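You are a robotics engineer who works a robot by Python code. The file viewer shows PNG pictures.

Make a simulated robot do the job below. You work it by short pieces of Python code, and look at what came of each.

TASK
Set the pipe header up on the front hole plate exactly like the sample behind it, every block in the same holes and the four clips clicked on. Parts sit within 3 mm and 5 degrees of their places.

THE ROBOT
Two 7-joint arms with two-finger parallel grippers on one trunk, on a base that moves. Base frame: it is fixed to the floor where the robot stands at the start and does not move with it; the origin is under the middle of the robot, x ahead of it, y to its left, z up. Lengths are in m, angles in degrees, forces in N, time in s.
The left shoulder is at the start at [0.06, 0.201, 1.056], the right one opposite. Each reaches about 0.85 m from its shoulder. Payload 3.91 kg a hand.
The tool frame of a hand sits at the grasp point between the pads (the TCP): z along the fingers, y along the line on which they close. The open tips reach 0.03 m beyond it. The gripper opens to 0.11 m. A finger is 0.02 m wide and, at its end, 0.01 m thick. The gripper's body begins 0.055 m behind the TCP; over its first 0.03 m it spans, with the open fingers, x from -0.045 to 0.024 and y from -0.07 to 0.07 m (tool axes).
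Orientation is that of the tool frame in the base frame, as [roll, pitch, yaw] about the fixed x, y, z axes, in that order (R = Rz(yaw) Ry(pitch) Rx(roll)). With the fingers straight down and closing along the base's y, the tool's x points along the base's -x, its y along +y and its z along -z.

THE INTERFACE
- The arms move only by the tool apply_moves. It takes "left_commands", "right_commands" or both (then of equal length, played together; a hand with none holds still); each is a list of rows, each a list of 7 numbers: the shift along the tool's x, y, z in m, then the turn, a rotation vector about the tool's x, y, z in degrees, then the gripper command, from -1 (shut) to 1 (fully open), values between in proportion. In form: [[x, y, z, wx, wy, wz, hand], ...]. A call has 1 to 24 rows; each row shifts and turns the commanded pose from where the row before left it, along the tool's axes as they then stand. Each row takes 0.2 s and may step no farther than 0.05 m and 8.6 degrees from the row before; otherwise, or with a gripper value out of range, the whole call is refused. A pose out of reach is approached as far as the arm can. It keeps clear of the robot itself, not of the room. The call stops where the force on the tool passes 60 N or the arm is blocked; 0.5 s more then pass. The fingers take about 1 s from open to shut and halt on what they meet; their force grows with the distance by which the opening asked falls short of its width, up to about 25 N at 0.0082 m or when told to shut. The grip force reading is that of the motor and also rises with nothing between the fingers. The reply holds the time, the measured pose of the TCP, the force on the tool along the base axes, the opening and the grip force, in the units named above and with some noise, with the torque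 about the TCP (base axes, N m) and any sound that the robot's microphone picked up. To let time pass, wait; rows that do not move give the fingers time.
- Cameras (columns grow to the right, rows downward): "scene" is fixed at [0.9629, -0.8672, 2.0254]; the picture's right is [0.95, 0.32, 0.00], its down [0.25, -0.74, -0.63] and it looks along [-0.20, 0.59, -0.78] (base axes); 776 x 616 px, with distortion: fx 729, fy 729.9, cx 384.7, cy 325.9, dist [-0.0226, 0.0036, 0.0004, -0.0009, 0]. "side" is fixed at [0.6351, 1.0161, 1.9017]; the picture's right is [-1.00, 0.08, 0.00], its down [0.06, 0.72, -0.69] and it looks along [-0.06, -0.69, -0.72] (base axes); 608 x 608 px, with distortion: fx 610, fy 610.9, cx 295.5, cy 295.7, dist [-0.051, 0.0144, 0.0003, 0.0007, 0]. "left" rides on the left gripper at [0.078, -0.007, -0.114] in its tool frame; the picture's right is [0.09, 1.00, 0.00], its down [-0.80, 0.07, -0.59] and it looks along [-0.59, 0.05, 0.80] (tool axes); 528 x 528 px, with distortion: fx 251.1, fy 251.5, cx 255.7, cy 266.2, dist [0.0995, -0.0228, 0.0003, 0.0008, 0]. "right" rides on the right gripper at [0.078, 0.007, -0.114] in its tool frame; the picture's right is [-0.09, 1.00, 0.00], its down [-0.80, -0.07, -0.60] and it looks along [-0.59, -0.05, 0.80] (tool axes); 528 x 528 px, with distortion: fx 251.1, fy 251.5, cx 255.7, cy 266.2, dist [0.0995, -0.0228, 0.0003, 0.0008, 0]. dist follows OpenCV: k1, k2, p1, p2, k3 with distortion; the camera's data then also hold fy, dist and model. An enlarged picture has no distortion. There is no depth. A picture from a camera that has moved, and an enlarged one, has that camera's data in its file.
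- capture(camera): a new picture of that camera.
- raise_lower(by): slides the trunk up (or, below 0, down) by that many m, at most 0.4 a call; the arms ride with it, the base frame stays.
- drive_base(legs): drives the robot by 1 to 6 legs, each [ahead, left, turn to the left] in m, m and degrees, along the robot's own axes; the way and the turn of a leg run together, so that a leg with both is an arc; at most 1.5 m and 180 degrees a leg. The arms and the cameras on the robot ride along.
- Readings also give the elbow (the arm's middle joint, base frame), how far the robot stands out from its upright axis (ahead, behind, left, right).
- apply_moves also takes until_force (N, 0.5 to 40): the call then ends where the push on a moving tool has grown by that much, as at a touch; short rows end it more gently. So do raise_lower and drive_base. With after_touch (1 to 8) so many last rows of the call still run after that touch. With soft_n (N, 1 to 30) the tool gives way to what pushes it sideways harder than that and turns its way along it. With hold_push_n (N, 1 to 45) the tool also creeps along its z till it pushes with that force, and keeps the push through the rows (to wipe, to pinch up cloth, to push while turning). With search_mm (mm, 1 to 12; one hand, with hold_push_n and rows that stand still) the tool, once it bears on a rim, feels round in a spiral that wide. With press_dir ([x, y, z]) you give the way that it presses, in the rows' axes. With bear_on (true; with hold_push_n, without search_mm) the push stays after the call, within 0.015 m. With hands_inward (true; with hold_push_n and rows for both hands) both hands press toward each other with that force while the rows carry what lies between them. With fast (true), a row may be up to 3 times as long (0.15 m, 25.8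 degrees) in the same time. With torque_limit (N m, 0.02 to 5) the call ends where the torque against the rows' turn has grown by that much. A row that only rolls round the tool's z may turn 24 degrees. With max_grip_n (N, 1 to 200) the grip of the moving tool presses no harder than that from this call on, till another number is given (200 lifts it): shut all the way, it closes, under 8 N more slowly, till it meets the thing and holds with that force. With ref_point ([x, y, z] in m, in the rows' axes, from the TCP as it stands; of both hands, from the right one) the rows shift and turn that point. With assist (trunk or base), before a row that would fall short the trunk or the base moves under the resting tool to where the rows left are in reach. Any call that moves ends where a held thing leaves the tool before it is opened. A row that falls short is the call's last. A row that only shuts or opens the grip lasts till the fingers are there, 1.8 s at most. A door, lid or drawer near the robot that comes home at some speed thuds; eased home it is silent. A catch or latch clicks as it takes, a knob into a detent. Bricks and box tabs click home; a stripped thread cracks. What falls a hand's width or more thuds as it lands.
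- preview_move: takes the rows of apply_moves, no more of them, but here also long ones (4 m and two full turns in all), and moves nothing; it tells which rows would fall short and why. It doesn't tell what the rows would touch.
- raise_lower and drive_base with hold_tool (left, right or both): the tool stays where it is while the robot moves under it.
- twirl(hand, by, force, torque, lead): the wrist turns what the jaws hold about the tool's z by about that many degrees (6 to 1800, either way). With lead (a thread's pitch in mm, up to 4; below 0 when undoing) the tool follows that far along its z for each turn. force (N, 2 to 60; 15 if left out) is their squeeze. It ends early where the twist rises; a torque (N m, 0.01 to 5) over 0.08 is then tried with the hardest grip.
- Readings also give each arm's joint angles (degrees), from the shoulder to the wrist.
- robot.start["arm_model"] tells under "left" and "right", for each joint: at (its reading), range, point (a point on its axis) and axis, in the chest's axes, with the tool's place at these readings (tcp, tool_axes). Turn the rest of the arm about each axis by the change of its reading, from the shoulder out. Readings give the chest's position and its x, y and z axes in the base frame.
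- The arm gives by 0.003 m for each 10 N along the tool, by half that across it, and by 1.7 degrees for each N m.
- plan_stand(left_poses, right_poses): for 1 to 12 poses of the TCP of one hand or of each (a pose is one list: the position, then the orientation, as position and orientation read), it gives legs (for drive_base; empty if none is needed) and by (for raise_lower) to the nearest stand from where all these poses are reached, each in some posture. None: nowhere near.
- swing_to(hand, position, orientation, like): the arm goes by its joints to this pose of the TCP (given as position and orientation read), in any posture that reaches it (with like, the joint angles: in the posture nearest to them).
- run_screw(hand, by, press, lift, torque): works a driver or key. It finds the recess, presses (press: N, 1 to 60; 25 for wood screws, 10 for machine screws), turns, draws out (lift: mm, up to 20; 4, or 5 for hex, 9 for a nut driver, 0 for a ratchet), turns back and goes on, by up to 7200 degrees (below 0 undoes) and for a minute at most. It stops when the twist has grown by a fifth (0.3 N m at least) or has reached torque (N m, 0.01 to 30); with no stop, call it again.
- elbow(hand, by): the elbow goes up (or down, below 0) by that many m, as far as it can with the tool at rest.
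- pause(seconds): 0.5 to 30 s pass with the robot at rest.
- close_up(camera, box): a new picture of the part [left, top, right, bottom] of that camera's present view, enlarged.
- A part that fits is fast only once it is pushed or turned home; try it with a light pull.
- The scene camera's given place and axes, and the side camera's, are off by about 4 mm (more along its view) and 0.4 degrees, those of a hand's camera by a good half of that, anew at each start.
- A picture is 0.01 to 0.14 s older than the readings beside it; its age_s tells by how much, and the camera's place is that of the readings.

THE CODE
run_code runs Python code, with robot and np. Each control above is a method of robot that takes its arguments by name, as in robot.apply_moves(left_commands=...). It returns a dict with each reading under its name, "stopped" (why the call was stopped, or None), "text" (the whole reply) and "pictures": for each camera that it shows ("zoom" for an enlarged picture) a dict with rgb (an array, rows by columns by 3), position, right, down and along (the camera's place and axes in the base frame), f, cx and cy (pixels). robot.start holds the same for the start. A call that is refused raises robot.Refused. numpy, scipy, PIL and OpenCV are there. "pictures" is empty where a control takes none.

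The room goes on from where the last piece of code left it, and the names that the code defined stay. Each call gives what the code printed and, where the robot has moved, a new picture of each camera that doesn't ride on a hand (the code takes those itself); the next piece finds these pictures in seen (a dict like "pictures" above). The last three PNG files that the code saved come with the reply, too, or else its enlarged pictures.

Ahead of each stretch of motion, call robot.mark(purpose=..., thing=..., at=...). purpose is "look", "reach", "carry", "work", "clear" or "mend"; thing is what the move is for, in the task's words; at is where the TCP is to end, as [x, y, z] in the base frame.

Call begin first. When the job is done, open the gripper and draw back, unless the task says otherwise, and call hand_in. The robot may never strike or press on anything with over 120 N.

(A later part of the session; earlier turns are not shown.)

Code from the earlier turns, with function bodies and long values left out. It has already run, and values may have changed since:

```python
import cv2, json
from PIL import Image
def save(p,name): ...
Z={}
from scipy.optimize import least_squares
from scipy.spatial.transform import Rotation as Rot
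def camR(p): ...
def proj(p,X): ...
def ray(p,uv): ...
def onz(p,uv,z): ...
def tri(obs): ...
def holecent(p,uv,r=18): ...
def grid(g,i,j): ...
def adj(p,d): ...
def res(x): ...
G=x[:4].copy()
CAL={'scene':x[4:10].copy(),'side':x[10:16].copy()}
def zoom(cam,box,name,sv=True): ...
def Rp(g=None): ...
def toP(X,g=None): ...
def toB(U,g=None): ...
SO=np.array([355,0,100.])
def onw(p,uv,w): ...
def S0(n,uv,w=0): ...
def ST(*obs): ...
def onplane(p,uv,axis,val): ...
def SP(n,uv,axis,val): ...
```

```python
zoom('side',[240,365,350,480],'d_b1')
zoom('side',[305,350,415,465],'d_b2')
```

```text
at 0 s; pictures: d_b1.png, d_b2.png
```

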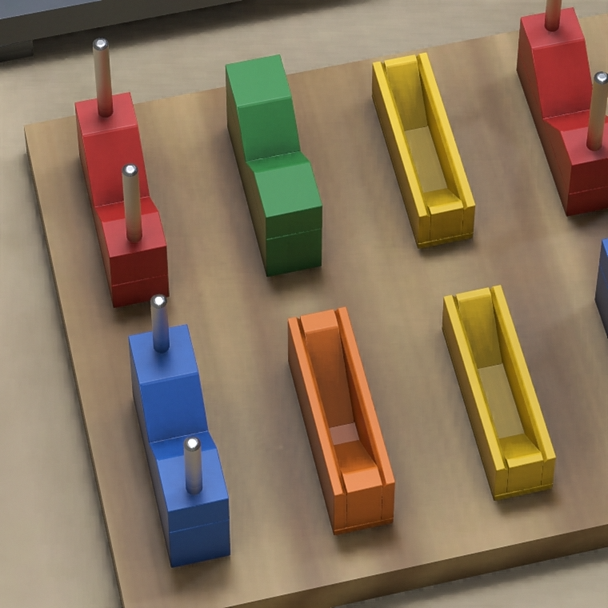

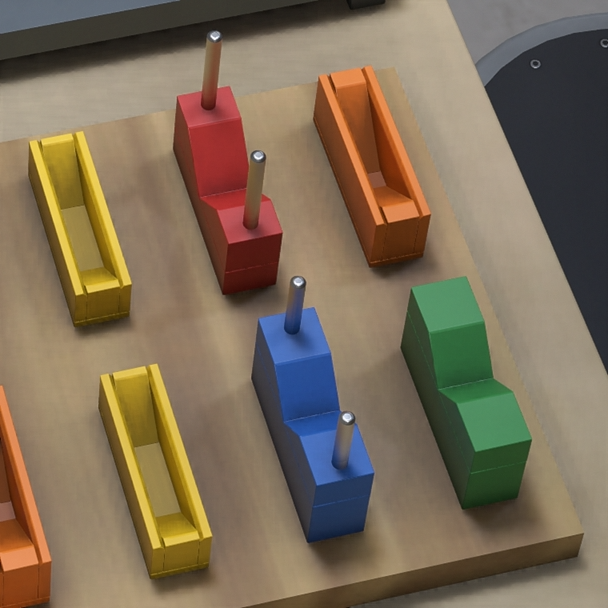

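```python
def PT(*obs):
    X,e=tri([(Z[n],uv) for n,uv in obs]); return toP(X),np.abs(e).max()
BL={
'green0':('s_b1',[(202,209),(266,215),(250,75),(313,82)],'d_b2',[(466,277),(411,286),(531,439),(474,448)]),
'blue1':('s_b1',[(379,231),(444,238),(423,95),(487,101)],'d_b2',[(315,308),(258,318),(373,473),(315,483)]),
'yellow2':('s_b1',[(556,300),(622,306),(597,157),(662,164)],'d_b2',[(157,364),(99,374),(212,534),(152,544)]),
'orange0':('s_b1',[(123,465),(191,474),(177,314),(244,321)],'d_b2',[(372,66),(318,75),(431,215),(375,224)]),
'red1':('s_b1',[(307,473),(375,481),(353,323),(420,331)],'d_b2',[(231,86),(176,95),(282,233),(226,242)]),
'yellow2n':('s_b1',[(491,528),(559,536),(535,373),(603,381)],'d_b2',[(83,131),(28,140),(131,284),(74,293)]),
'orange3':('s_b2',[(342,273),(402,279),(374,144),(433,151)],'d_b1',[(345,307),(288,318),(394,483),(333,494)]),
'blue4':('s_b2',[(505,264),(566,270),(532,140),(591,146)],'d_b1',[(187,324),(129,335),(229,501),(168,512)]),
'green3':('s_b2',[(291,453),(353,459),(325,317),(385,323)],'d_b1',[(280,55),(225,64),(322,207),(265,218)]),
'red4':('s_b2',[(457,489),(520,496),(487,349),(548,356)],'d_b1',[(130,92),(75,101),(166,244),(108,255)]),
}
B={}
for k,(n1,a,n2,b) in BL.items():
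    P=[PT((n1,p),(n2,q)) for p,q in zip(a,b)]
    X=np.array([p[0] for p in P]); c=X.mean(0)
    d=(X[2]+X[3]-X[0]-X[1])/2; wv=(X[1]+X[3]-X[0]-X[2])/2
    B[k]=(c,np.degrees(np.arctan2(-d[0],d[1])))
    print(k,np.round(c,1),'len %.1f wid %.1f ang %.2f'%(np.linalg.norm(d),np.linalg.norm(wv),B[k][1]),[p[1] for p in P],np.round(toB(c),4))
print('pins')
print(PT(('s_b1',(447,36)),('d_b2',(348,415))),PT(('s_b1',(411,149)),('d_b2',(298,280))))
print(PT(('s_b1',(376,235)),('d_b2',(258,154))),PT(('s_b1',(337,356)),('d_b2',(214,35))))
print(PT(('s_b2',(563,88)),('d_b1',(193,442))),PT(('s_b2',(541,191)),('d_b1',(159,299))))
print(PT(('s_b2',(520,270)),('d_b1',(130,169))),PT(('s_b2',(496,381)),('d_b1',(101,43))))
print('board corners')
print(PT(('s_blocks',(80,431)),('d_blocks',(468,115))),PT(('s_blocks',(637,501)),('d_blocks',(23,200))),PT(('s_blocks',(691,227)),('d_blocks',(89,513))),PT(('s_blocks',(175,167)),('d_blocks',(583,405))))
print('table corner',PT(('s_blocks',(156,63)),('d_blocks',(583,405)))[1], onplane(Z['s_blocks'],(636,524),1,toP(tri([(Z['s_blocks'],(637,501)),(Z['d_blocks'],(23,200))])[0])[1]))
```

```text
green0 [  0.3 585.1  30.1] len 70.6 wid 21.9 ang 0.03 [np.float64(0.5), np.float64(0.6), np.float64(0.3), np.float64(1.0)] [0.3912 0.3973 0.8805]
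blue1 [ 60.3 585.2  29.8] len 70.9 wid 22.1 ang -0.16 [np.float64(1.2), np.float64(0.9), np.float64(0.2), np.float64(0.8)] [0.4506 0.4061 0.8802]
yellow2 [120.1 584.6  11. ] len 72.9 wid 22.5 ang 0.02 [np.float64(0.5), np.float64(0.2), np.float64(0.8), np.float64(1.2)] [0.5098 0.4142 0.8613]
orange0 [  0.2 475.1  17.5] len 73.6 wid 22.7 ang -0.15 [np.float64(1.1), np.float64(0.9), np.float64(0.8), np.float64(0.8)] [0.407  0.2885 0.8678]
red1 [ 60.2 474.9  23.6] len 71.5 wid 22.4 ang -0.03 [np.float64(2.1), np.float64(1.4), np.float64(0.2), np.float64(0.1)] [0.4664 0.297  0.8739]
yellow2n [120.2 474.8  10.7] len 73.7 wid 22.5 ang -0.16 [np.float64(1.1), np.float64(0.5), np.float64(0.3), np.float64(0.8)] [0.5258 0.3055 0.861 ]
orange3 [180.2 585.   17.5] len 73.5 wid 22.2 ang -0.01 [np.float64(0.3), np.float64(1.1), np.float64(0.3), np.float64(0.3)] [0.5692 0.4233 0.8679]
blue4 [239.9 585.4  29.5] len 71.8 wid 22.0 ang 0.19 [np.float64(0.4), np.float64(1.6), np.float64(0.2), np.float64(0.5)] [0.6283 0.4322 0.8799]
green3 [180.2 475.1  29.2] len 71.9 wid 22.0 ang 0.08 [np.float64(1.3), np.float64(1.4), np.float64(0.4), np.float64(0.3)] [0.5851 0.3145 0.8796]
red4 [239.9 474.2  23.2] len 71.9 wid 22.1 ang -0.03 [np.float64(0.5), np.float64(1.4), np.float64(0.2), np.float64(0.1)] [0.6443 0.3222 0.8735]
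pins
(array([ 59.8682, 613.8664,  61.3206]), np.float64(1.2)) (array([ 60.0285, 555.7487,  60.9165]), np.float64(0.8))
(array([ 59.9927, 503.7158,  68.5238]), np.float64(0.7)) (array([ 60.1209, 445.967 ,  68.359 ]), np.float64(0.3))
(array([239.6798, 613.9285,  60.7121]), np.float64(0.8)) (array([239.8891, 555.676 ,  60.7336]), np.float64(0.9))
(array([239.7996, 504.0663,  68.0567]), np.float64(0.2)) (array([239.7955, 446.082 ,  68.1633]), np.float64(0.8))
board corners
(array([-30.0746, 420.5827, -12.3397]), np.float64(1.9)) (array([269.8523, 420.374 , -11.7581]), np.float64(0.3)) (array([269.5498, 640.2502, -12.4328]), np.float64(0.1)) (array([-29.0797, 640.1444, -12.5877]), np.float64(0.3))
table corner 24.3 [270.277  420.374  -28.8405]
at 0 s; pictures: none, as the robot has not moved
```

```python
zoom('scene',[195,445,315,575],'s_p1')
zoom('scene',[260,500,410,600],'s_p2')
zoom('scene',[305,430,435,535],'s_p3')
```

```text
at 0 s; pictures: s_p1.png, s_p2.png, s_p3.png
```

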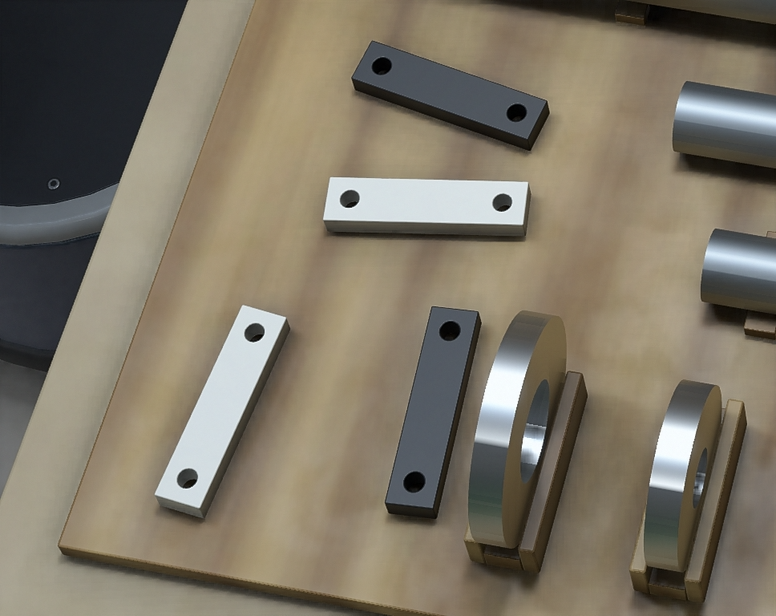

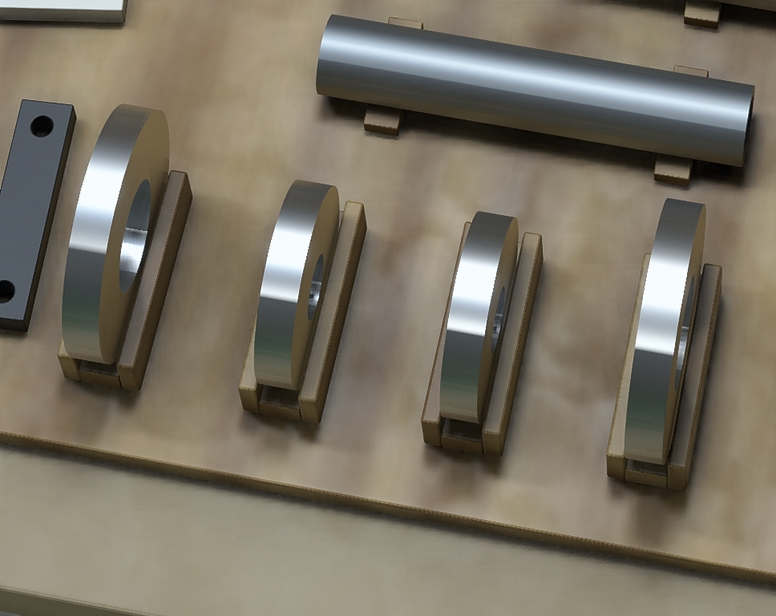

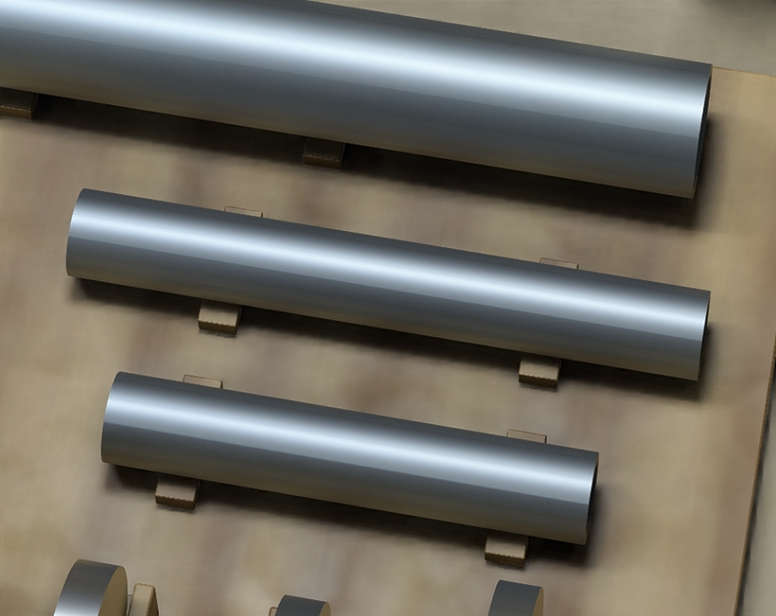

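```python
zoom('side',[235,152,320,237],'d_p1')
zoom('side',[172,152,262,242],'d_p2')
zoom('right',[10,190,220,320],'r_p')
```

```text
at 0 s; pictures: d_p1.png, d_p2.png, r_p.png
```

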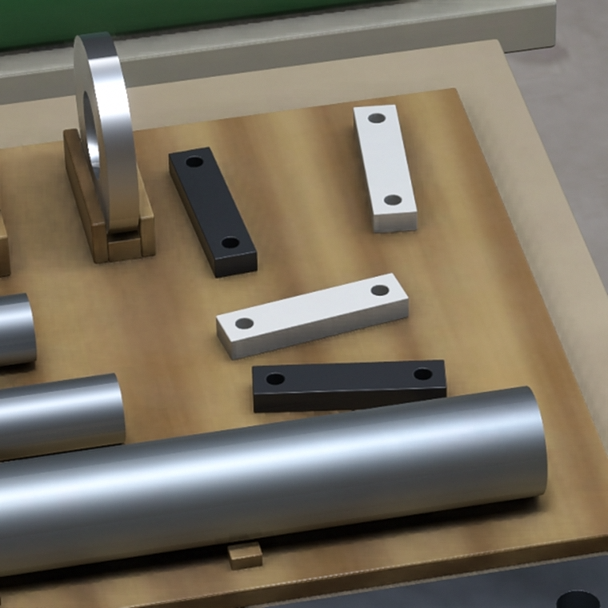

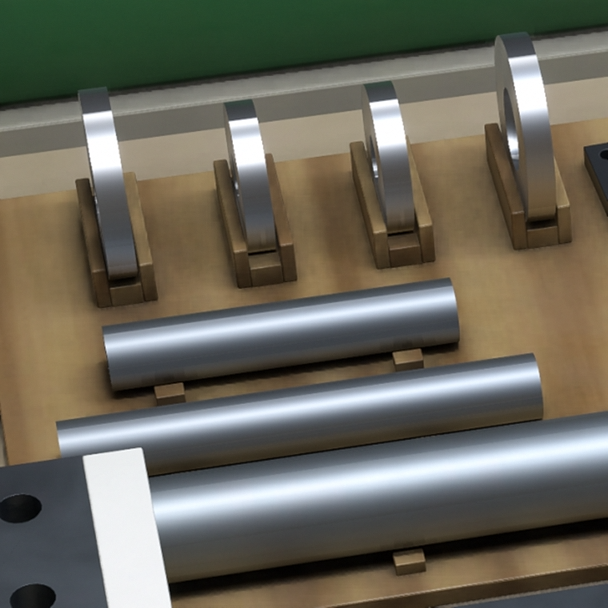

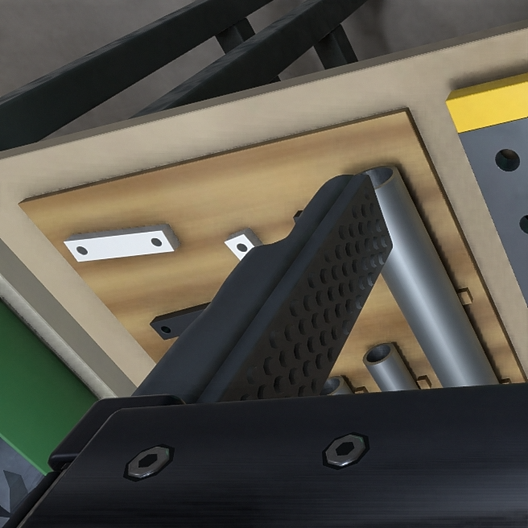

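```python
CL={'blackA':[((381,65),(423,374)),((516,112),(275,379))],'whiteA':[((349,198),(380,290)),((502,202),(244,323))],
'whiteB':[((254,332),(393,199)),((187,478),(376,118))],'blackB':[((449,330),(230,243)),((414,481),(194,162))]}
C={}
for k,v in CL.items():
    P=[PT(('s_p1',a),('d_p1',b)) for a,b in v]; a,b=P[0][0],P[1][0]
    C[k]=((a+b)/2,np.degrees(np.arctan2((b-a)[1],(b-a)[0])))
    print(k,P,np.linalg.norm(a-b),C[k])
print('board',PT(('s_p1',(58,546)),('d_p1',(457,87))))
def circ(c,a,r,n=360):
    a=np.array(a,float);a/=np.linalg.norm(a); e1=np.cross(a,[0,0,1.]) if abs(a[2])<0.9 else np.array([1.,0,0]); e1/=np.linalg.norm(e1); e2=np.cross(a,e1)
    t=np.linspace(0,2*np.pi,n+1); return np.array(c)+r*(np.outer(np.cos(t),e1)+np.outer(np.sin(t),e2))
def pdist(P,uv):
    A=P[:-1];D=P[1:]-A; t=np.clip(((uv-A)*D).sum(1)/(D*D).sum(1),0,1); return np.min(np.linalg.norm(A+t[:,None]*D-uv,axis=1))
def fitcyl(init,obs,off=np.zeros(3),fixang=False):
    # init: cu,cv,cw,ang,r,L ; obs: (pic,uv,kind) kind -1/+1 rim, 0 silhouette
    def rs(x):
        a=np.array([np.cos(np.radians(x[3])),np.sin(np.radians(x[3])),0]); c=x[:3]+off; r=[]
        for n,uv,k in obs:
            p=Z[n]; uv=np.array(uv,float)
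            if k==0:
                o=toP(p['position']); d=ray(p,uv)@Rp(); nn=np.cross(d,a); nn/=np.linalg.norm(nn)
                r.append((abs((o-c)@nn)-x[4])*p['f']/np.linalg.norm(o-c))
            else:
                r.append(pdist(proj(p,toB(circ(c+k*a*x[5]/2,a,x[4]))),uv))
        if fixang: r.append((x[3]-init[3])*20)
        return np.array(r)
    s=least_squares(rs,init); return np.round(s.x,1),np.round(s.fun,1)
print('short',fitcyl([230,-230,-8,0,15,145],[('s_p3',(120,372),0),('s_p3',(598,452),0),('s_p3',(104,462),0),('s_p3',(584,544),0),('s_p3',(102,437),-1),('s_p3',(108,395),-1),('s_p3',(599,460),1),('s_p3',(595,510),1),
  ('d_p2',(105,327),0),('d_p2',(448,278),0),('d_p2',(113,391),0),('d_p2',(455,341),0),('d_p2',(458,315),-1),('d_p2',(105,350),1)]))
print('long',fitcyl([230,-170,-8,0,15,195],[('s_p3',(83,189),0),('s_p3',(710,291),0),('s_p3',(70,276),0),('s_p3',(696,380),0),('s_p3',(67,255),-1),('s_p3',(72,210),-1),('s_p3',(710,300),1),('s_p3',(704,350),1),
  ('d_p2',(58,421),0),('d_p2',(532,353),0),('d_p2',(542,395),-1),('d_p2',(58,440),1),('d_p1',(115,374),0),('d_p1',(124,415),-1)]))
print('main',fitcyl([160,-100,0,0,22,335],[('s_p3',(711,64),0),('s_p3',(692,198),0),('s_p3',(30,91),0),('s_p3',(711,85),1),('s_p3',(705,145),1),('s_parts',(205,45),0),('s_parts',(197,106),0),('s_parts',(192,85),-1),
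  ('d_p1',(526,387),0),('d_p1',(540,495),0),('d_p1',(547,455),-1),('d_p1',(2,461),0),('d_p1',(2,573),0)]))
print('sample main',fitcyl([225,175,45,90,22,335],[('s_s2',(397,300),0),('s_s2',(533,300),0),('s_s3',(389,10),0),('s_s3',(532,100),0),('d_s2',(153,20),0),('d_s2',(295,30),0),('d_s3',(152,590),0),('d_s3',(296,480),0),('s_s2',(470,141),1),('d_s3',(230,116),-1)],off=SO,fixang=True))
print('sample long',fitcyl([105,225,45,0,15,195],[('s_s1',(250,134),0),('s_s1',(740,195),0),('s_s1',(250,204),0),('s_s1',(730,262),0),('s_s1',(743,215),1),('s_s1',(229,175),-1),('d_s2',(290,56),0),('d_s2',(305,138),0),('d_s2',(286,80),1),('d_s1',(440,266),0),('d_s1',(440,336),0),('d_s1',(461,305),-1)],off=SO,fixang=True))
print('sample short',fitcyl([130,125,45,0,15,145],[('s_s1',(360,341),0),('s_s1',(735,398),0),('s_s1',(360,413),0),('s_s1',(725,463),0),('s_s1',(737,415),1),('s_s1',(335,385),-1),('d_s3',(292,342),0),('d_s3',(305,420),0),('d_s3',(289,365),1),('d_s1',(290,117),0),('d_s1',(290,183),0),('d_s1',(308,150),-1)],off=SO,fixang=True))
```

```text
blackA [(array([  21.1995, -158.6138,  -11.0834]), np.float64(0.1)), (array([  78.4045, -168.8631,  -11.1719]), np.float64(0.0))] 58.115958639456075 (array([  49.802 , -163.7384,  -11.1276]), np.float64(-10.157726911391503))
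whiteA [(array([  25.7183, -215.1931,  -11.1459]), np.float64(0.1)), (array([  83.2304, -206.4545,  -11.1048]), np.float64(0.3))] 58.17225177079521 (array([  54.4743, -210.8238,  -11.1253]), np.float64(8.639639865108576))
whiteB [(array([   7.1605, -273.4537,  -11.0135]), np.float64(0.5)), (array([   1.1218, -331.1153,  -11.2862]), np.float64(0.0))] 57.9776123493216 (array([   4.1412, -302.2845,  -11.1499]), np.float64(-95.97857409246971))
blackB [(array([  78.0067, -259.7422,  -11.2906]), np.float64(0.1)), (array([  81.6629, -317.6268,  -11.2178]), np.float64(0.2))] 57.9999607519548 (array([  79.8348, -288.6845,  -11.2542]), np.float64(-86.38580441472745))
board (array([ -40.1222, -359.6629,  -21.6724]), np.float64(1.8))
short (array([ 238.5, -219. ,   -7.8,    0.1,   13.3,  150.2]), array([ 0.5,  0.1, -0.3,  0.5,  0. ,  1.4,  0.8,  1.7, -0.4, -0.2,  0. , -0.4,  2. ,  1.2]))
long (array([ 238.3, -161.1,   -7.8,    0.1,   13.3,  200. ]), array([ 0.2,  0.3, -0.2,  0.2,  0.3,  2.8,  0.1,  0.7,  0.7,  0.1,  1.9,  0.8, -1.1,  1.4]))
main (array([160.2, -96. ,   0.2,  -0.1,  20.7, 335.9]), array([ 0.9, -0.2,  0.5,  1.1,  1.1, -0.7,  0.6,  0.4, -1.5,  0.9,  0.2,  0.8, -1.6]))
sample main (array([226.6, 174.2,  39.4,  90. ,  21.1, 350.5]), array([ 0.4, -0.3, -0.9, -0.2,  0.7,  0.3, -0.2,  0.3,  0. ,  0. ,  0.3]))
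sample long (array([104.9, 225.1,  46. ,   0. ,  13.2, 196.1]), array([-0.4,  1.3,  2.6, -1.9,  1.4,  0.3, -0.5, -1.2,  1.1, -0.2,  0.7,  0.3,  0.7]))
sample short (array([130.2, 124.9,  45.8,  -0. ,  12.9, 145.6]), array([ 2.8, -3.2, -0.1, -0.4,  1.3,  0.5,  0.5, -0.4,  1.2, -0.1,  1. ,  0.5, -0.9]))
at 0 s; pictures: none, as the robot has not moved
```

```python
from scipy.ndimage import map_coordinates, gaussian_filter
def cyl_edges(p,c,a,r,L,rin=None,n=48):
    # returns function-independent parametrisation: list of (s in [-.5,.5], theta, radiusflag, type)
    o=toP(p['position']); a=a/np.linalg.norm(a)
    e1=np.cross(a,[0,0,1.]); e1/=np.linalg.norm(e1); e2=np.cross(a,e1)
    d=o-c; dx,dy=d@e1,d@e2; D=np.hypot(dx,dy); ph=np.arctan2(dy,dx); al=np.arccos(r/D)
    pts=[];tan=[]
    ns=max(3,int(L/6))
    for sg in (-1,1):
        th=ph+sg*al
        for s in np.linspace(-0.45,0.45,ns):
            pts.append(c+s*L*a+r*(np.cos(th)*e1+np.sin(th)*e2)); tan.append(a)
    for k in (-1,1):
        vis=k*((o-(c+k*L/2*a))@a)>0
        ths=ph+np.linspace(-al*0.92,al*0.92,n//2)
        if vis: ths=np.r_[ths,ph+np.linspace(al*1.08,2*np.pi-al*1.08,n//2)]
        for th in ths:
            pts.append(c+k*L/2*a+r*(np.cos(th)*e1+np.sin(th)*e2)); tan.append(-np.sin(th)*e1+np.cos(th)*e2)
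    return np.array(pts),np.array(tan)
_gc={}
def smooth(p):
    key=id(p['rgb'])
    if key not in _gc: _gc[key]=(p['rgb'],gaussian_filter(np.sqrt(np.asarray(p['rgb']).astype(float)+8)*16,(0.8,0.8,0)))
    return _gc[key][1]
def find_edges(p,pts,tan,rng):
    uv=proj(p,toB(pts)); t=proj(p,toB(pts+tan*0.3))-uv; t/=np.linalg.norm(t,axis=1)[:,None]+1e-9; nr=np.stack([-t[:,1],t[:,0]],1)
    im=smooth(p); H,W=im.shape[:2]; s=np.arange(-rng-0.5,rng+0.51,0.25)
    prof=0
    for dt in (-1.5,0,1.5):
        Q=uv[:,None,:]+s[None,:,None]*nr[:,None,:]+dt*t[:,None,:]
        prof=prof+np.stack([map_coordinates(im[:,:,c],[Q[...,1],Q[...,0]],order=1,mode='nearest') for c in range(3)],-1)/3
    g=np.linalg.norm(prof[:,4:]-prof[:,:-4],axis=2); ss=s[2:-2]
    k=np.argmax(g*np.exp(-0.5*(ss/(rng*1.2))**2)[None],1); gm=g[np.arange(len(k)),k]
    ok=(gm>5)&(k>0)&(k<len(ss)-1)&(uv[:,0]>3)&(uv[:,0]<W-4)&(uv[:,1]>3)&(uv[:,1]<H-4)
    return uv+ss[k][:,None]*nr,nr,ok
def edgefit(model,x0,pics,free=None,rngs=(5,4,3,2,2),prior=None):
    x=np.array(x0,float); free=list(range(len(x))) if free is None else free
    for rng in rngs:
        M=[]
        for p in pics:
            pts,tan=model(p,x); M.append(find_edges(p,pts,tan,rng))
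        def rs(y):
            xx=x.copy(); xx[free]=y; r=[]
            for p,(q,nr,ok) in zip(pics,M):
                pts,_=model(p,xx)
                if len(pts)!=len(q): r.append(np.zeros(ok.sum())); continue
                r.append(((proj(p,toB(pts))-q)*nr).sum(1)[ok])
            r.append((y-np.array(x0,float)[free])*(0.1 if prior is None else np.array(prior)[free]))
            return np.concatenate(r)
        s=least_squares(rs,x[free],loss='cauchy',f_scale=0.7,diff_step=None,x_scale=1.0); x[free]=s.x
    return x,np.median(np.abs(s.fun)),len(s.fun)
def cylmodel(off=np.zeros(3),Lfix=None):
    def m(p,x):
        a=np.array([np.cos(np.radians(x[3])),np.sin(np.radians(x[3])),0])
        return cyl_edges(p,x[:3]+off,a,x[4],x[5])
    return m
def draw(p,ptsl,name,sc=1):
    im=np.asarray(p['rgb']).astype(np.uint8).copy()
    if sc!=1: im=cv2.resize(im,None,fx=sc,fy=sc,interpolation=cv2.INTER_CUBIC)
    for pts in ptsl:
        for u,v in proj(p,toB(pts)):
            if abs(u)<5000 and abs(v)<5000: cv2.circle(im,(int(round(((u+.5)*sc-.5)*8)),int(round(((v+.5)*sc-.5)*8))),7,(255,0,255),-1,cv2.LINE_AA,3)
    Image.fromarray(im).save(name)
CY={}
m=cylmodel()
pics=[Z[n] for n in ['s_p1','s_p2','s_p3','d_p1','d_p2','s_parts']]
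for k,x0 in {'short':[238,-219,-7.8,0,13.3,147],'long':[238,-161,-7.8,0,13.3,197],'main':[160,-96,0,0,21,335]}.items():
    CY[k],e,n=edgefit(m,x0,pics); print(k,np.round(CY[k],2),e,n)
for k,(a,b) in {'F0':((95,235),(528,130)),'F1':((285,285),(390,160)),'F2':((470,315),(250,180)),'F3':((662,325),(108,185))}.items(): print(k,PT(('s_p2',a),('d_p2',b)))
for n in ['s_parts','d_p2']: draw(Z[n],[m(Z[n],v)[0] for v in CY.values()],'o_'+n+'.png')
```

```text
short [ 238.  -219.    -7.8   -0.    13.3  150. ] 0.0 275
long [ 238.01 -161.     -7.8    -0.     13.3   198.  ] 0.0 253
main [160.05 -95.86   0.04  -0.03  20.97 335.2 ] 0.006411130026356241 444
F0 (array([ 115.6433, -304.8693,   16.905 ]), np.float64(8.1))
F1 (array([ 177.4145, -307.0601,    9.1641]), np.float64(4.2))
F2 (array([ 238.2401, -306.125 ,    9.2411]), np.float64(4.3))
F3 (array([ 299.2139, -302.1711,   19.1184]), np.float64(1.5))
at 0 s; pictures: o_s_parts.png, o_d_p2.png
```

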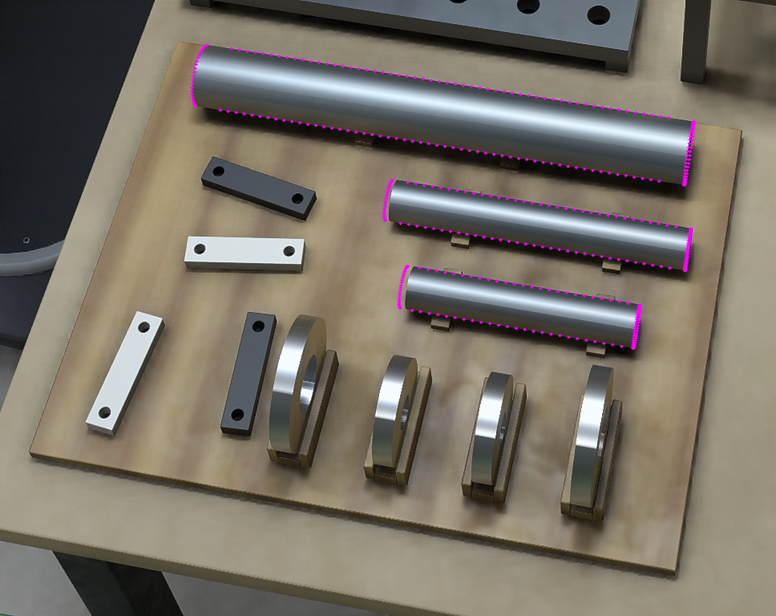

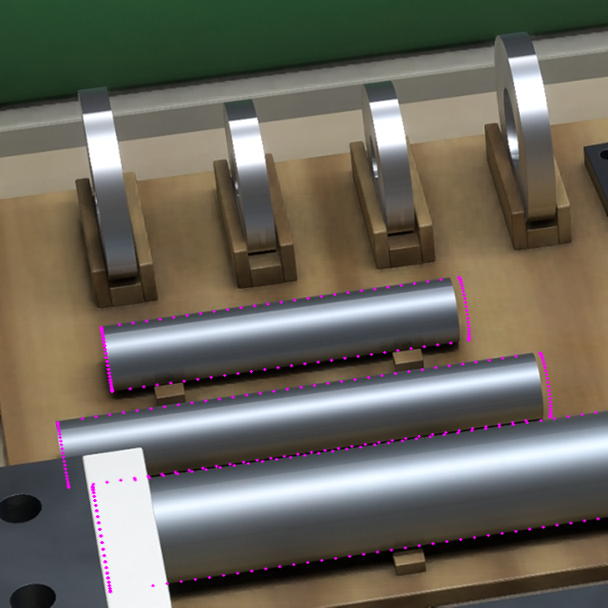

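```python
def cyl_edges(p,c,a,r,L,ns=24,n=48):
    o=toP(p['position']); a=a/np.linalg.norm(a)
    e1=np.cross(a,[0,0,1.]); e1/=np.linalg.norm(e1); e2=np.cross(a,e1)
    d=o-c; dx,dy=d@e1,d@e2; D=np.hypot(dx,dy); ph=np.arctan2(dy,dx); al=np.arccos(min(r/D,1))
    pts=[];tan=[]
    for sg in (-1,1):
        th=ph+sg*al
        for s in np.linspace(-0.45,0.45,ns):
            pts.append(c+s*L*a+r*(np.cos(th)*e1+np.sin(th)*e2)); tan.append(a)
    for k in (-1,1):
        vis=k*((o-(c+k*L/2*a))@a)>0
        ths=ph+np.linspace(-al*0.92,al*0.92,n//2)
        ths=np.r_[ths,ph+np.linspace(al*1.08,2*np.pi-al*1.08,n//2)] if vis else np.r_[ths,ths+0.02]
        for th in ths:
            pts.append(c+k*L/2*a+r*(np.cos(th)*e1+np.sin(th)*e2)); tan.append(-np.sin(th)*e1+np.cos(th)*e2)
    return np.array(pts),np.array(tan)
def cylmodel(off=np.zeros(3),ns=24):
    def m(p,x):
        a=np.array([np.cos(np.radians(x[3])),np.sin(np.radians(x[3])),0])
        return cyl_edges(p,x[:3]+off,a,x[4],x[5],ns)
    return m
m=cylmodel(); mf=cylmodel(ns=3)
for k,x0 in {'short':[239.5,-219,-7.8,0,13.3,146],'long':[239,-161,-7.8,0,13.3,196],'main':[160,-96,0,0,21,335]}.items():
    CY[k],e,n=edgefit(m,x0,pics); print(k,np.round(CY[k],2),e,n)
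FL={}
for k,x0 in {'F0':[120,-305,20,0,40,12],'F1':[180,-305,12,0,32,12],'F2':[240,-305,12,0,32,12],'F3':[300,-305,20,0,40,12]}.items():
    FL[k],e,n=edgefit(mf,x0,[Z[n] for n in ['s_p2','d_p2']],rngs=(10,8,6,4,3,2,2)); print(k,np.round(FL[k],2),e,n)
for n in ['s_p2','d_p2']: draw(Z[n],[m(Z[n],v)[0] for v in list(CY.values())+list(FL.values())],'o_'+n+'.png')
```

```text
short [ 240.02 -218.95   -7.59   -0.01   13.47  146.04] 0.24735640990340904 668
long [ 239.98 -160.89   -7.7    -0.01   13.54  195.95] 0.2500036304823115 527
main [160.05 -95.86   0.05  -0.03  20.96 335.2 ] 0.24184869654901656 319
F0 [ 120.01 -303.42   19.11    0.06   39.94   11.98] 0.03427563579626887 184
F1 [ 179.97 -306.56   10.88    0.04   31.96   12.  ] 0.24586253455038293 190
F2 [ 239.97 -306.52   10.88    0.08   31.92   12.02] 0.24824846103342846 205
F3 [ 299.84 -302.29   16.15   -0.01   40.02   12.07] 0.25385113363152756 195
at 0 s; pictures: o_s_p2.png, o_d_p2.png
```

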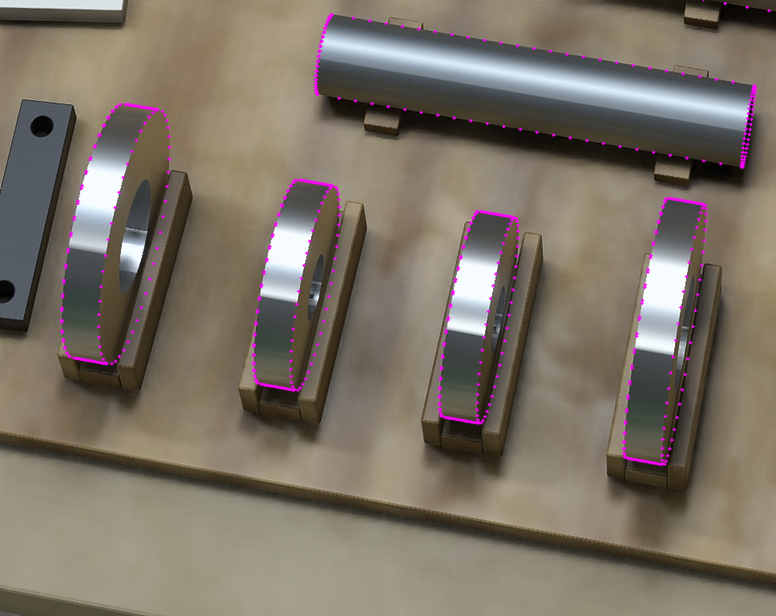

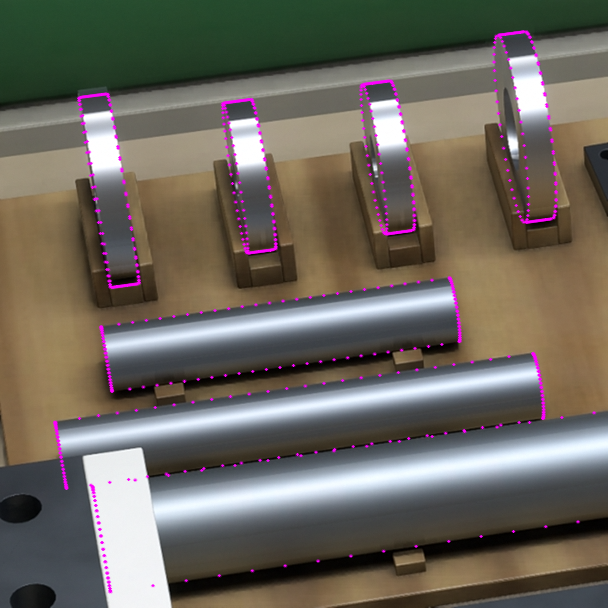

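```python
FL['F3'],e,n=edgefit(mf,[300,-303.4,19,0,40,12],[Z[n] for n in ['s_p2','d_p2']],rngs=(3,2,2)); print(np.round(FL['F3'],2),e,n)
spics=[Z[n] for n in ['s_s1','s_s2','s_s3','d_s1','d_s2','d_s3']]
SM={}
for k,x0,ns in [('main',[225,175,45,90,21,335],24),('long',[105,225,45,0,13.5,196],24),('short',[130,125,45,0,13.5,146],24),('FR',[225,0,45,90,40,12],3),('FL',[225,350,45,90,40,12],3),('Fl',[0,225,45,0,32,12],3),('Fs',[50,125,45,0,32,12],3)]:
    mm=cylmodel(SO,ns)
    SM[k],e,n=edgefit(mm,x0,spics,free=[0,1,2,3],rngs=(7,5,4,3,2,2)); print(k,np.round(SM[k],2),e,n)
mm=cylmodel(SO)
for n in ['s_s1','s_s3','d_s3']: draw(Z[n],[mm(Z[n],v)[0] for v in SM.values()],'o_'+n+'.png')
```

```text
[ 300.01 -303.47   19.12    0.09   39.92   12.07] 0.25139280146899334 203
main [224.99 175.06  45.99  89.97  21.   335.  ] 0.2489239004524364 200
long [104.94 225.03  46.17   0.    13.5  196.  ] 0.26532005663255664 386
short [130.02 125.    46.21   0.04  13.5  146.  ] 0.25396141448610055 330
FR [225.07   0.11  46.05  90.25  40.    12.  ] 0.24209837127593142 170
FL [225.   349.98  46.04  90.3   40.    12.  ] 0.24888880694344828 181
Fl [ -0.02 224.75  45.44   0.24  32.    12.  ] 0.26507652962993133 183
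Fs [ 50.07 124.22  45.39   0.11  32.    12.  ] 0.2489638063275603 186
at 0 s; pictures: o_s_s1.png, o_s_s3.png, o_d_s3.png
```

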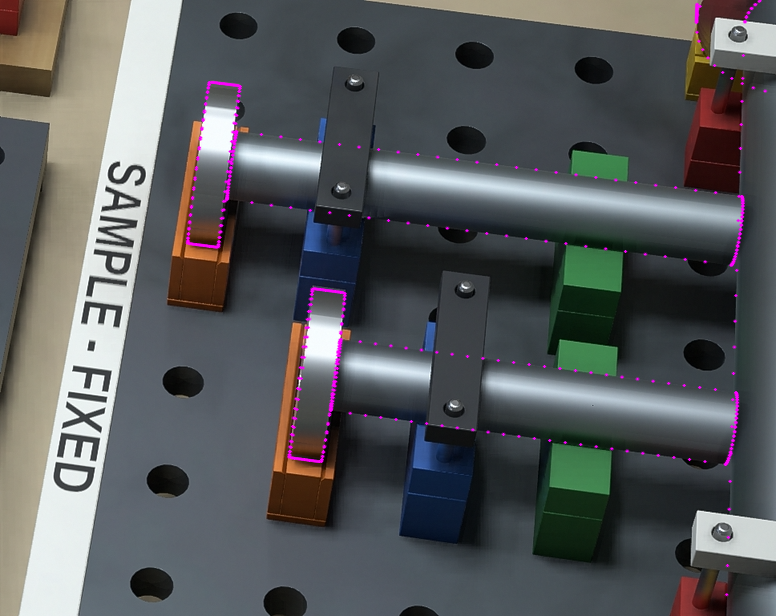

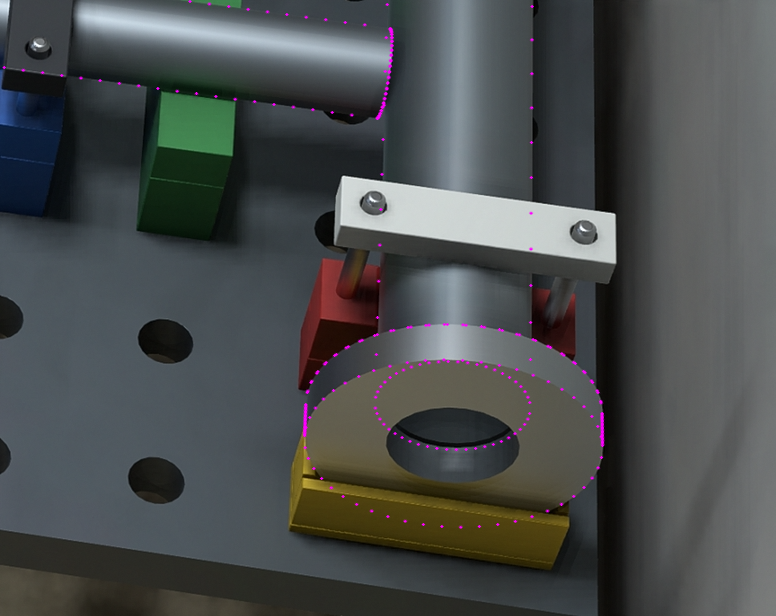

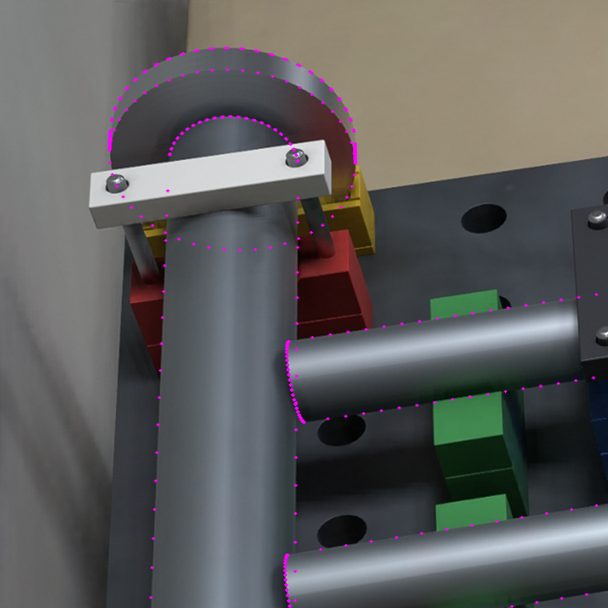

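```python
SC=adj(robot.start['pictures']['scene'],CAL['scene']); SD=adj(robot.start['pictures']['side'],CAL['side'])
print('LED',tri([(SC,(187,267)),(SD,(451,297))]))
for uv in [(321,155),(162,585)]: print('table edge',onw(SC,uv,-30),toB(onw(SC,uv,-30)))
for uv in [(452,509),(304,158)]: print('table edge',onw(SD,uv,-30))
def TR(a): return Rot.from_euler('z',np.degrees(G[3])+a,degrees=True).as_matrix()@np.diag([-1.,1,-1])
def pose(U,a): return [float(v) for v in toB(U)]+[float(v) for v in Rot.from_matrix(TR(a)).as_euler('xyz',degrees=True)]
for sl in (90,-90):
  for sr in (90,-90):
    L=[pose([0,475,26],sl),pose([0,585,26],sl),pose([240,585,26],sl),pose([240,475,140],sl),pose([225,0,38],0),pose([225,0,130],0),pose([225,350,38],0),pose([0,225,38],sl),pose([150,125,38],sl),pose([50,125,38],sl)]
    Rr=[pose([300,-303,60],sr),pose([300,-303,170],sr),pose([160,-96,20],0),pose([225,175,66],sr),pose([240,-219,15],0),pose([105,225,66],0),pose([225,350,100],0),pose([225,350,190],0),pose([0,225,95],sr),pose([4,-302,10],sr),pose([50,-164,10],0)]
    r=robot.plan_stand(left_poses=L,right_poses=Rr); print(sl,sr,r['text'])
a=[robot.capture(camera='left') for _ in range(5)]
print(a[0]['text']); print([r.get('left_position') for r in a]); print([r['pictures']['left']['position'] for r in a])
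zoom('scene',[0,100,300,540],'s_rob'); zoom('side',[350,100,608,530],'d_rob')
```

```text
LED (array([0.1739, 0.0546, 0.8434]), [array([0.5, 0.2]), array([ 0.5, -0.2])])
table edge [-70.8855 748.5262 -30.    ] [0.2972 0.5488 0.8204]
table edge [ -65.9509 -404.3138  -30.    ] [ 0.4687 -0.5913  0.8204]
table edge [-63.8926 761.6702 -30.    ]
table edge [ -66.7442 -400.0809  -30.    ]
90 90 legs: None
by: None
90 -90 legs: None
by: None
-90 90 legs: None
by: None
-90 -90 legs: None
by: None
taken
[None, None, None, None, None]
[array([0.3003, 0.2294, 1.2871]), array([0.3003, 0.2294, 1.2871]), array([0.3003, 0.2294, 1.2871]), array([0.3003, 0.2294, 1.2871]), array([0.3003, 0.2294, 1.2871])]
at 0 s; pictures: scene, side, s_rob.png, d_rob.png
```

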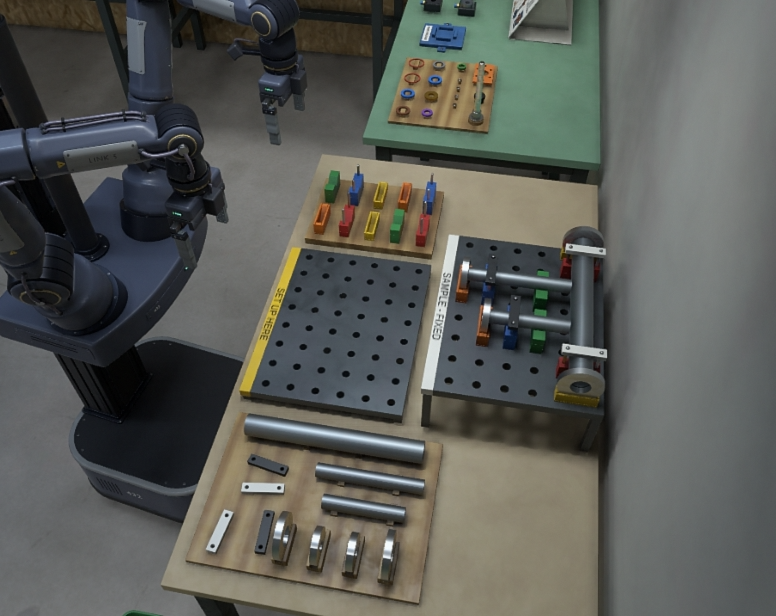

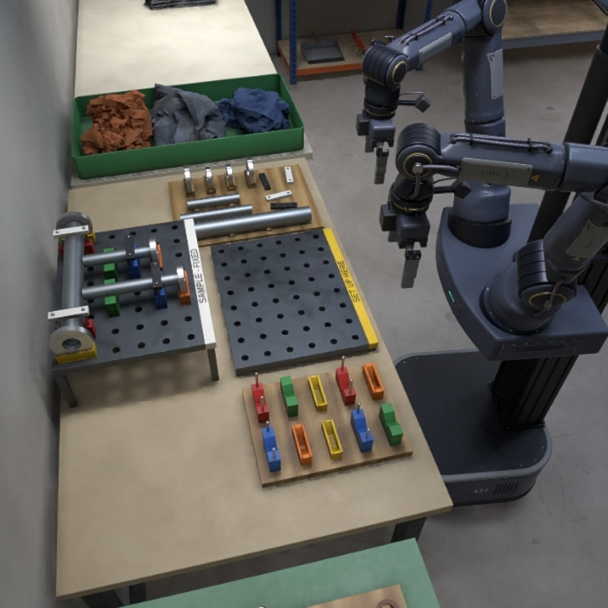

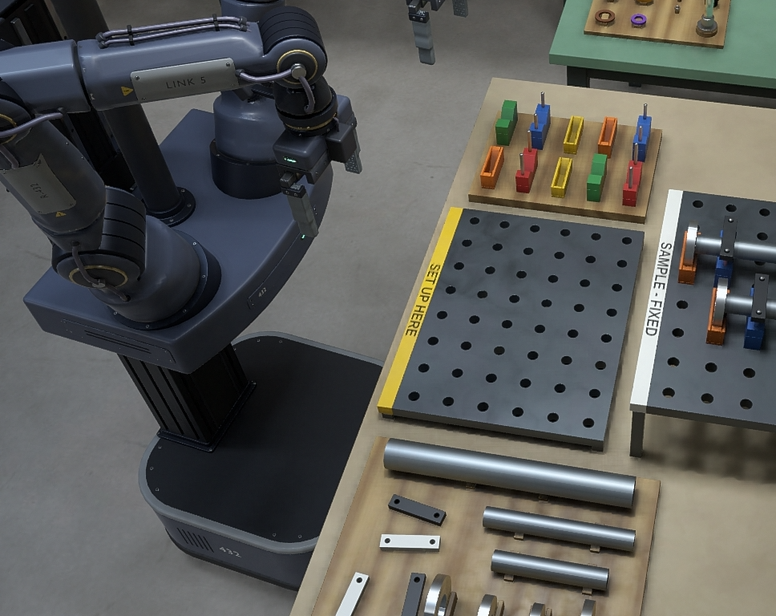

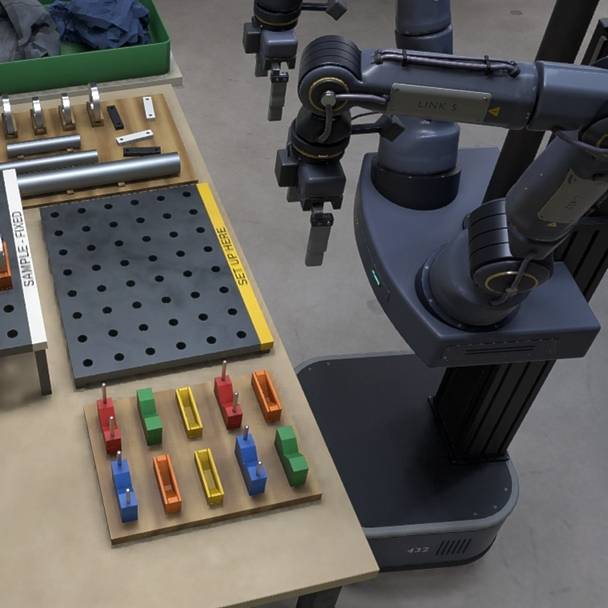

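```python
AM=robot.start['arm_model']
def rod(a,t):
    a=np.array(a)/np.linalg.norm(a); K=np.array([[0,-a[2],a[1]],[a[2],0,-a[0]],[-a[1],a[0],0]]); return np.eye(3)+np.sin(t)*K+(1-np.cos(t))*K@K
def fk(h,q,full=False):
    M=AM[h]; R=np.eye(3); t=np.zeros(3); P=[];A=[]
    for k in range(7):
        p=np.array(M['point'][k]); P.append(R@p+t); A.append(R@np.array(M['axis'][k]))
        Rk=rod(M['axis'][k],np.radians(q[k]-M['at'][k])); t=R@(p-Rk@p)+t; R=R@Rk
    tcp=R@np.array(M['tcp'])+t; Rt=R@np.array(M['tool_axes']).T
    return (tcp,Rt,np.array(P),np.array(A)) if full else (tcp,Rt)
def ik(h,p,R,q0,it=60):
    rg=np.array(AM[h]['range']); q=np.array(q0,float); mid=rg.mean(1); half=(rg[:,1]-rg[:,0])/2
    for _ in range(it):
        t,Rt,P,A=fk(h,q,True); e=np.r_[p-t,0.3*Rot.from_matrix(R@Rt.T).as_rotvec()]
        J=np.vstack([np.cross(A,t-P).T,0.3*A.T]); Ji=J.T@np.linalg.inv(J@J.T+1e-4*np.eye(6))
        z=-0.15*((q-mid)/half)**5
        dq=Ji@e+(np.eye(7)-Ji@J)@z; dq*=min(1,0.3/np.abs(dq).max())
        q=np.clip(q+np.degrees(dq),rg[:,0]+1,rg[:,1]-1)
    t,Rt=fk(h,q); return q,np.linalg.norm(p-t)+0.3*np.linalg.norm(Rot.from_matrix(R@Rt.T).as_rotvec()),np.min(np.minimum(q-rg[:,0],rg[:,1]-q))
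def test(h,st,lst,verbose=True):
    u0,v0,hd,zc=st; out=[]
    Rc=Rot.from_euler('z',np.degrees(G[3])+hd,degrees=True).as_matrix(); c=toB([u0,v0,0]); c[2]=zc
    for U,a in lst:
        q,e,mg=ik(h,Rc.T@(toB(U)-c),Rc.T@TR(a),AM[h]['at']); out.append((e,mg))
        if verbose: print(U,a,np.round(q),round(e*1000,1),round(mg))
    return out
def LL(sl): return [([0,475,26],sl),([0,475,130],sl),([0,585,26],sl),([240,585,26],sl),([240,585,130],sl),([225,0,38],0),([225,0,130],0),([225,350,38],0),([0,225,38],sl),([150,125,38],sl),([50,125,38],sl)]
def RL(sr): return [([300,-303,60],sr),([300,-303,190],sr),([160,-96,20],0),([225,175,66],sr),([240,-219,15],0),([105,225,66],0),([225,350,100],0),([225,350,190],0),([0,225,95],sr),([4,-302,10],sr),([50,-164,10],0)]
for s in (90,-90):
    print('left',s); test('left',(-295,150,0,1.055),LL(s))
    print('right',s); test('right',(-295,150,0,1.055),RL(s))
for s in (90,-90):
    print(robot.plan_stand(left_poses=[pose(*k) for k in LL(s)])['text']); print(robot.plan_stand(right_poses=[pose(*k) for k in RL(s)])['text'])
```

```text
left 90
[0, 475, 26] 90 [  5.  16. -22. 131. -27.  28.  88.] 0.0 21
[0, 475, 130] 90 [  5.  -2. -11. 126. -25.  53.  88.] 0.0 26
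[0, 585, 26] 90 [ 20.  18. -26. 118. -13.  32.  57.] 0.0 34
[240, 585, 26] 90 [ 13.  47. -20.  70.  -5.  56.  67.] 0.0 59
[240, 585, 130] 90 [  9.  38. -20.  66.  -6.  70.  67.] 0.0 45
[225, 0, 38] 0 [-34.  73.   5.  53. -22.  68.  48.] 0.0 45
[225, 0, 130] 0 [-37.  67.   4.  48. -20.  79.  46.] 0.0 36
[225, 350, 38] 0 [ -4.  43.  -4.  89. -23.  50.  17.] 0.0 63
[0, 225, 38] 90 [-57.  36. -32. 131.   1.  28. 117.] 0.0 21
[150, 125, 38] 90 [-49.  55. -27.  93.   6.  46. 115.] 0.0 57
[50, 125, 38] 90 [-62.  49. -31. 111.  12.  38. 118.] 0.0 41
right 90
[300, -303, 60] 90 [  25.   54.    9.   47.  -27.   74. -104.] 0.0 41
[300, -303, 190] 90 [  19.   49.    3.   34.  -22.   91. -108.] 0.1 24
[160, -96, 20] 0 [  1.  36.  -6. 104. -26.  41.  15.] 0.0 48
[225, 175, 66] 90 [-19.  57.  15.  74. -34.  64. -43.] 0.0 51
[240, -219, 15] 0 [ 13.  45.  -8.  78. -18.  52.  -8.] 0.0 63
[105, 225, 66] 0 [-35.  50.   6.  94. -26.  53.  58.] 0.0 58
[225, 350, 100] 0 [-40.  77.   4.  35. -19.  82.  47.] 0.1 33
[225, 350, 190] 0 [-43.  77.   3.  20. -17.  97.  44.] 0.2 18
[0, 225, 95] 90 [-35.  41.  21. 109. -33.  53. -12.] 0.0 43
[4, -302, 10] 90 [  42.   20.   -3.  116.  -25.   33. -114.] 0.0 36
[50, -164, 10] 0 [  8.  24. -13. 124. -29.  29.   5.] 0.0 28
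left -90
[0, 475, 26] -90 [ 13.  15. -13. 132. -32.  29. -88.] 0.0 20
[0, 475, 130] -90 [  0.  -2. -16. 126. -25.  53. -92.] 0.0 26
[0, 585, 26] -90 [  35.   17.   -8.  118.  -23.   34. -114.] 0.0 34
[240, 585, 26] -90 [  27.   45.    6.   70.  -27.   59. -100.] 0.0 56
[240, 585, 130] -90 [  22.   37.    4.   66.  -22.   72. -103.] 0.0 43
[225, 0, 38] 0 [-34.  73.   5.  53. -22.  68.  48.] 0.0 45
[225, 0, 130] 0 [-37.  67.   4.  48. -20.  79.  46.] 0.0 36
[225, 350, 38] 0 [ -4.  43.  -4.  89. -23.  50.  17.] 0.0 63
[0, 225, 38] -90 [-23.  31.   7. 131. -39.  35. -25.] 0.0 21
[150, 125, 38] -90 [-22.  52.  12.  93. -35.  52. -34.] 0.0 59
[50, 125, 38] -90 [-28.  45.  13. 111. -37.  44. -20.] 0.0 41
right -90
[300, -303, 60] -90 [ 15.  54. -19.  47.  -3.  71.  66.] 0.0 44
[300, -303, 190] -90 [ 12.  49. -20.  34.  -3.  90.  66.] 0.1 25
[160, -96, 20] 0 [  1.  36.  -6. 104. -26.  41.  15.] 0.0 48
[225, 175, 66] -90 [-41.  59. -25.  74.   4.  59. 113.] 0.0 56
[240, -219, 15] 0 [ 13.  45.  -8.  78. -18.  52.  -8.] 0.0 63
[105, 225, 66] 0 [-35.  50.   6.  94. -26.  53.  58.] 0.0 58
[225, 350, 100] 0 [-40.  77.   4.  35. -19.  82.  47.] 0.1 33
[225, 350, 190] 0 [-43.  77.   3.  20. -17.  97.  44.] 0.2 18
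[0, 225, 95] -90 [-78.  46. -36. 109.  16.  48. 126.] 0.0 43
[4, -302, 10] -90 [ 21.  22. -27. 116.  -8.  30.  51.] 0.0 36
[50, -164, 10] 0 [  8.  24. -13. 124. -29.  29.   5.] 0.0 28
legs: [[0.15, -0.075, 0.0]]
by: 0.0
legs: [[0.3, 0.0, 0.0], [0.0, 0.0, 30.0]]
by: -0.2
legs: [[0.15, -0.075, 0.0]]
by: 0.0
legs: [[0.3, 0.0, 0.0], [0.0, 0.0, 30.0]]
by: -0.2
at 0 s; pictures: scene, side
```

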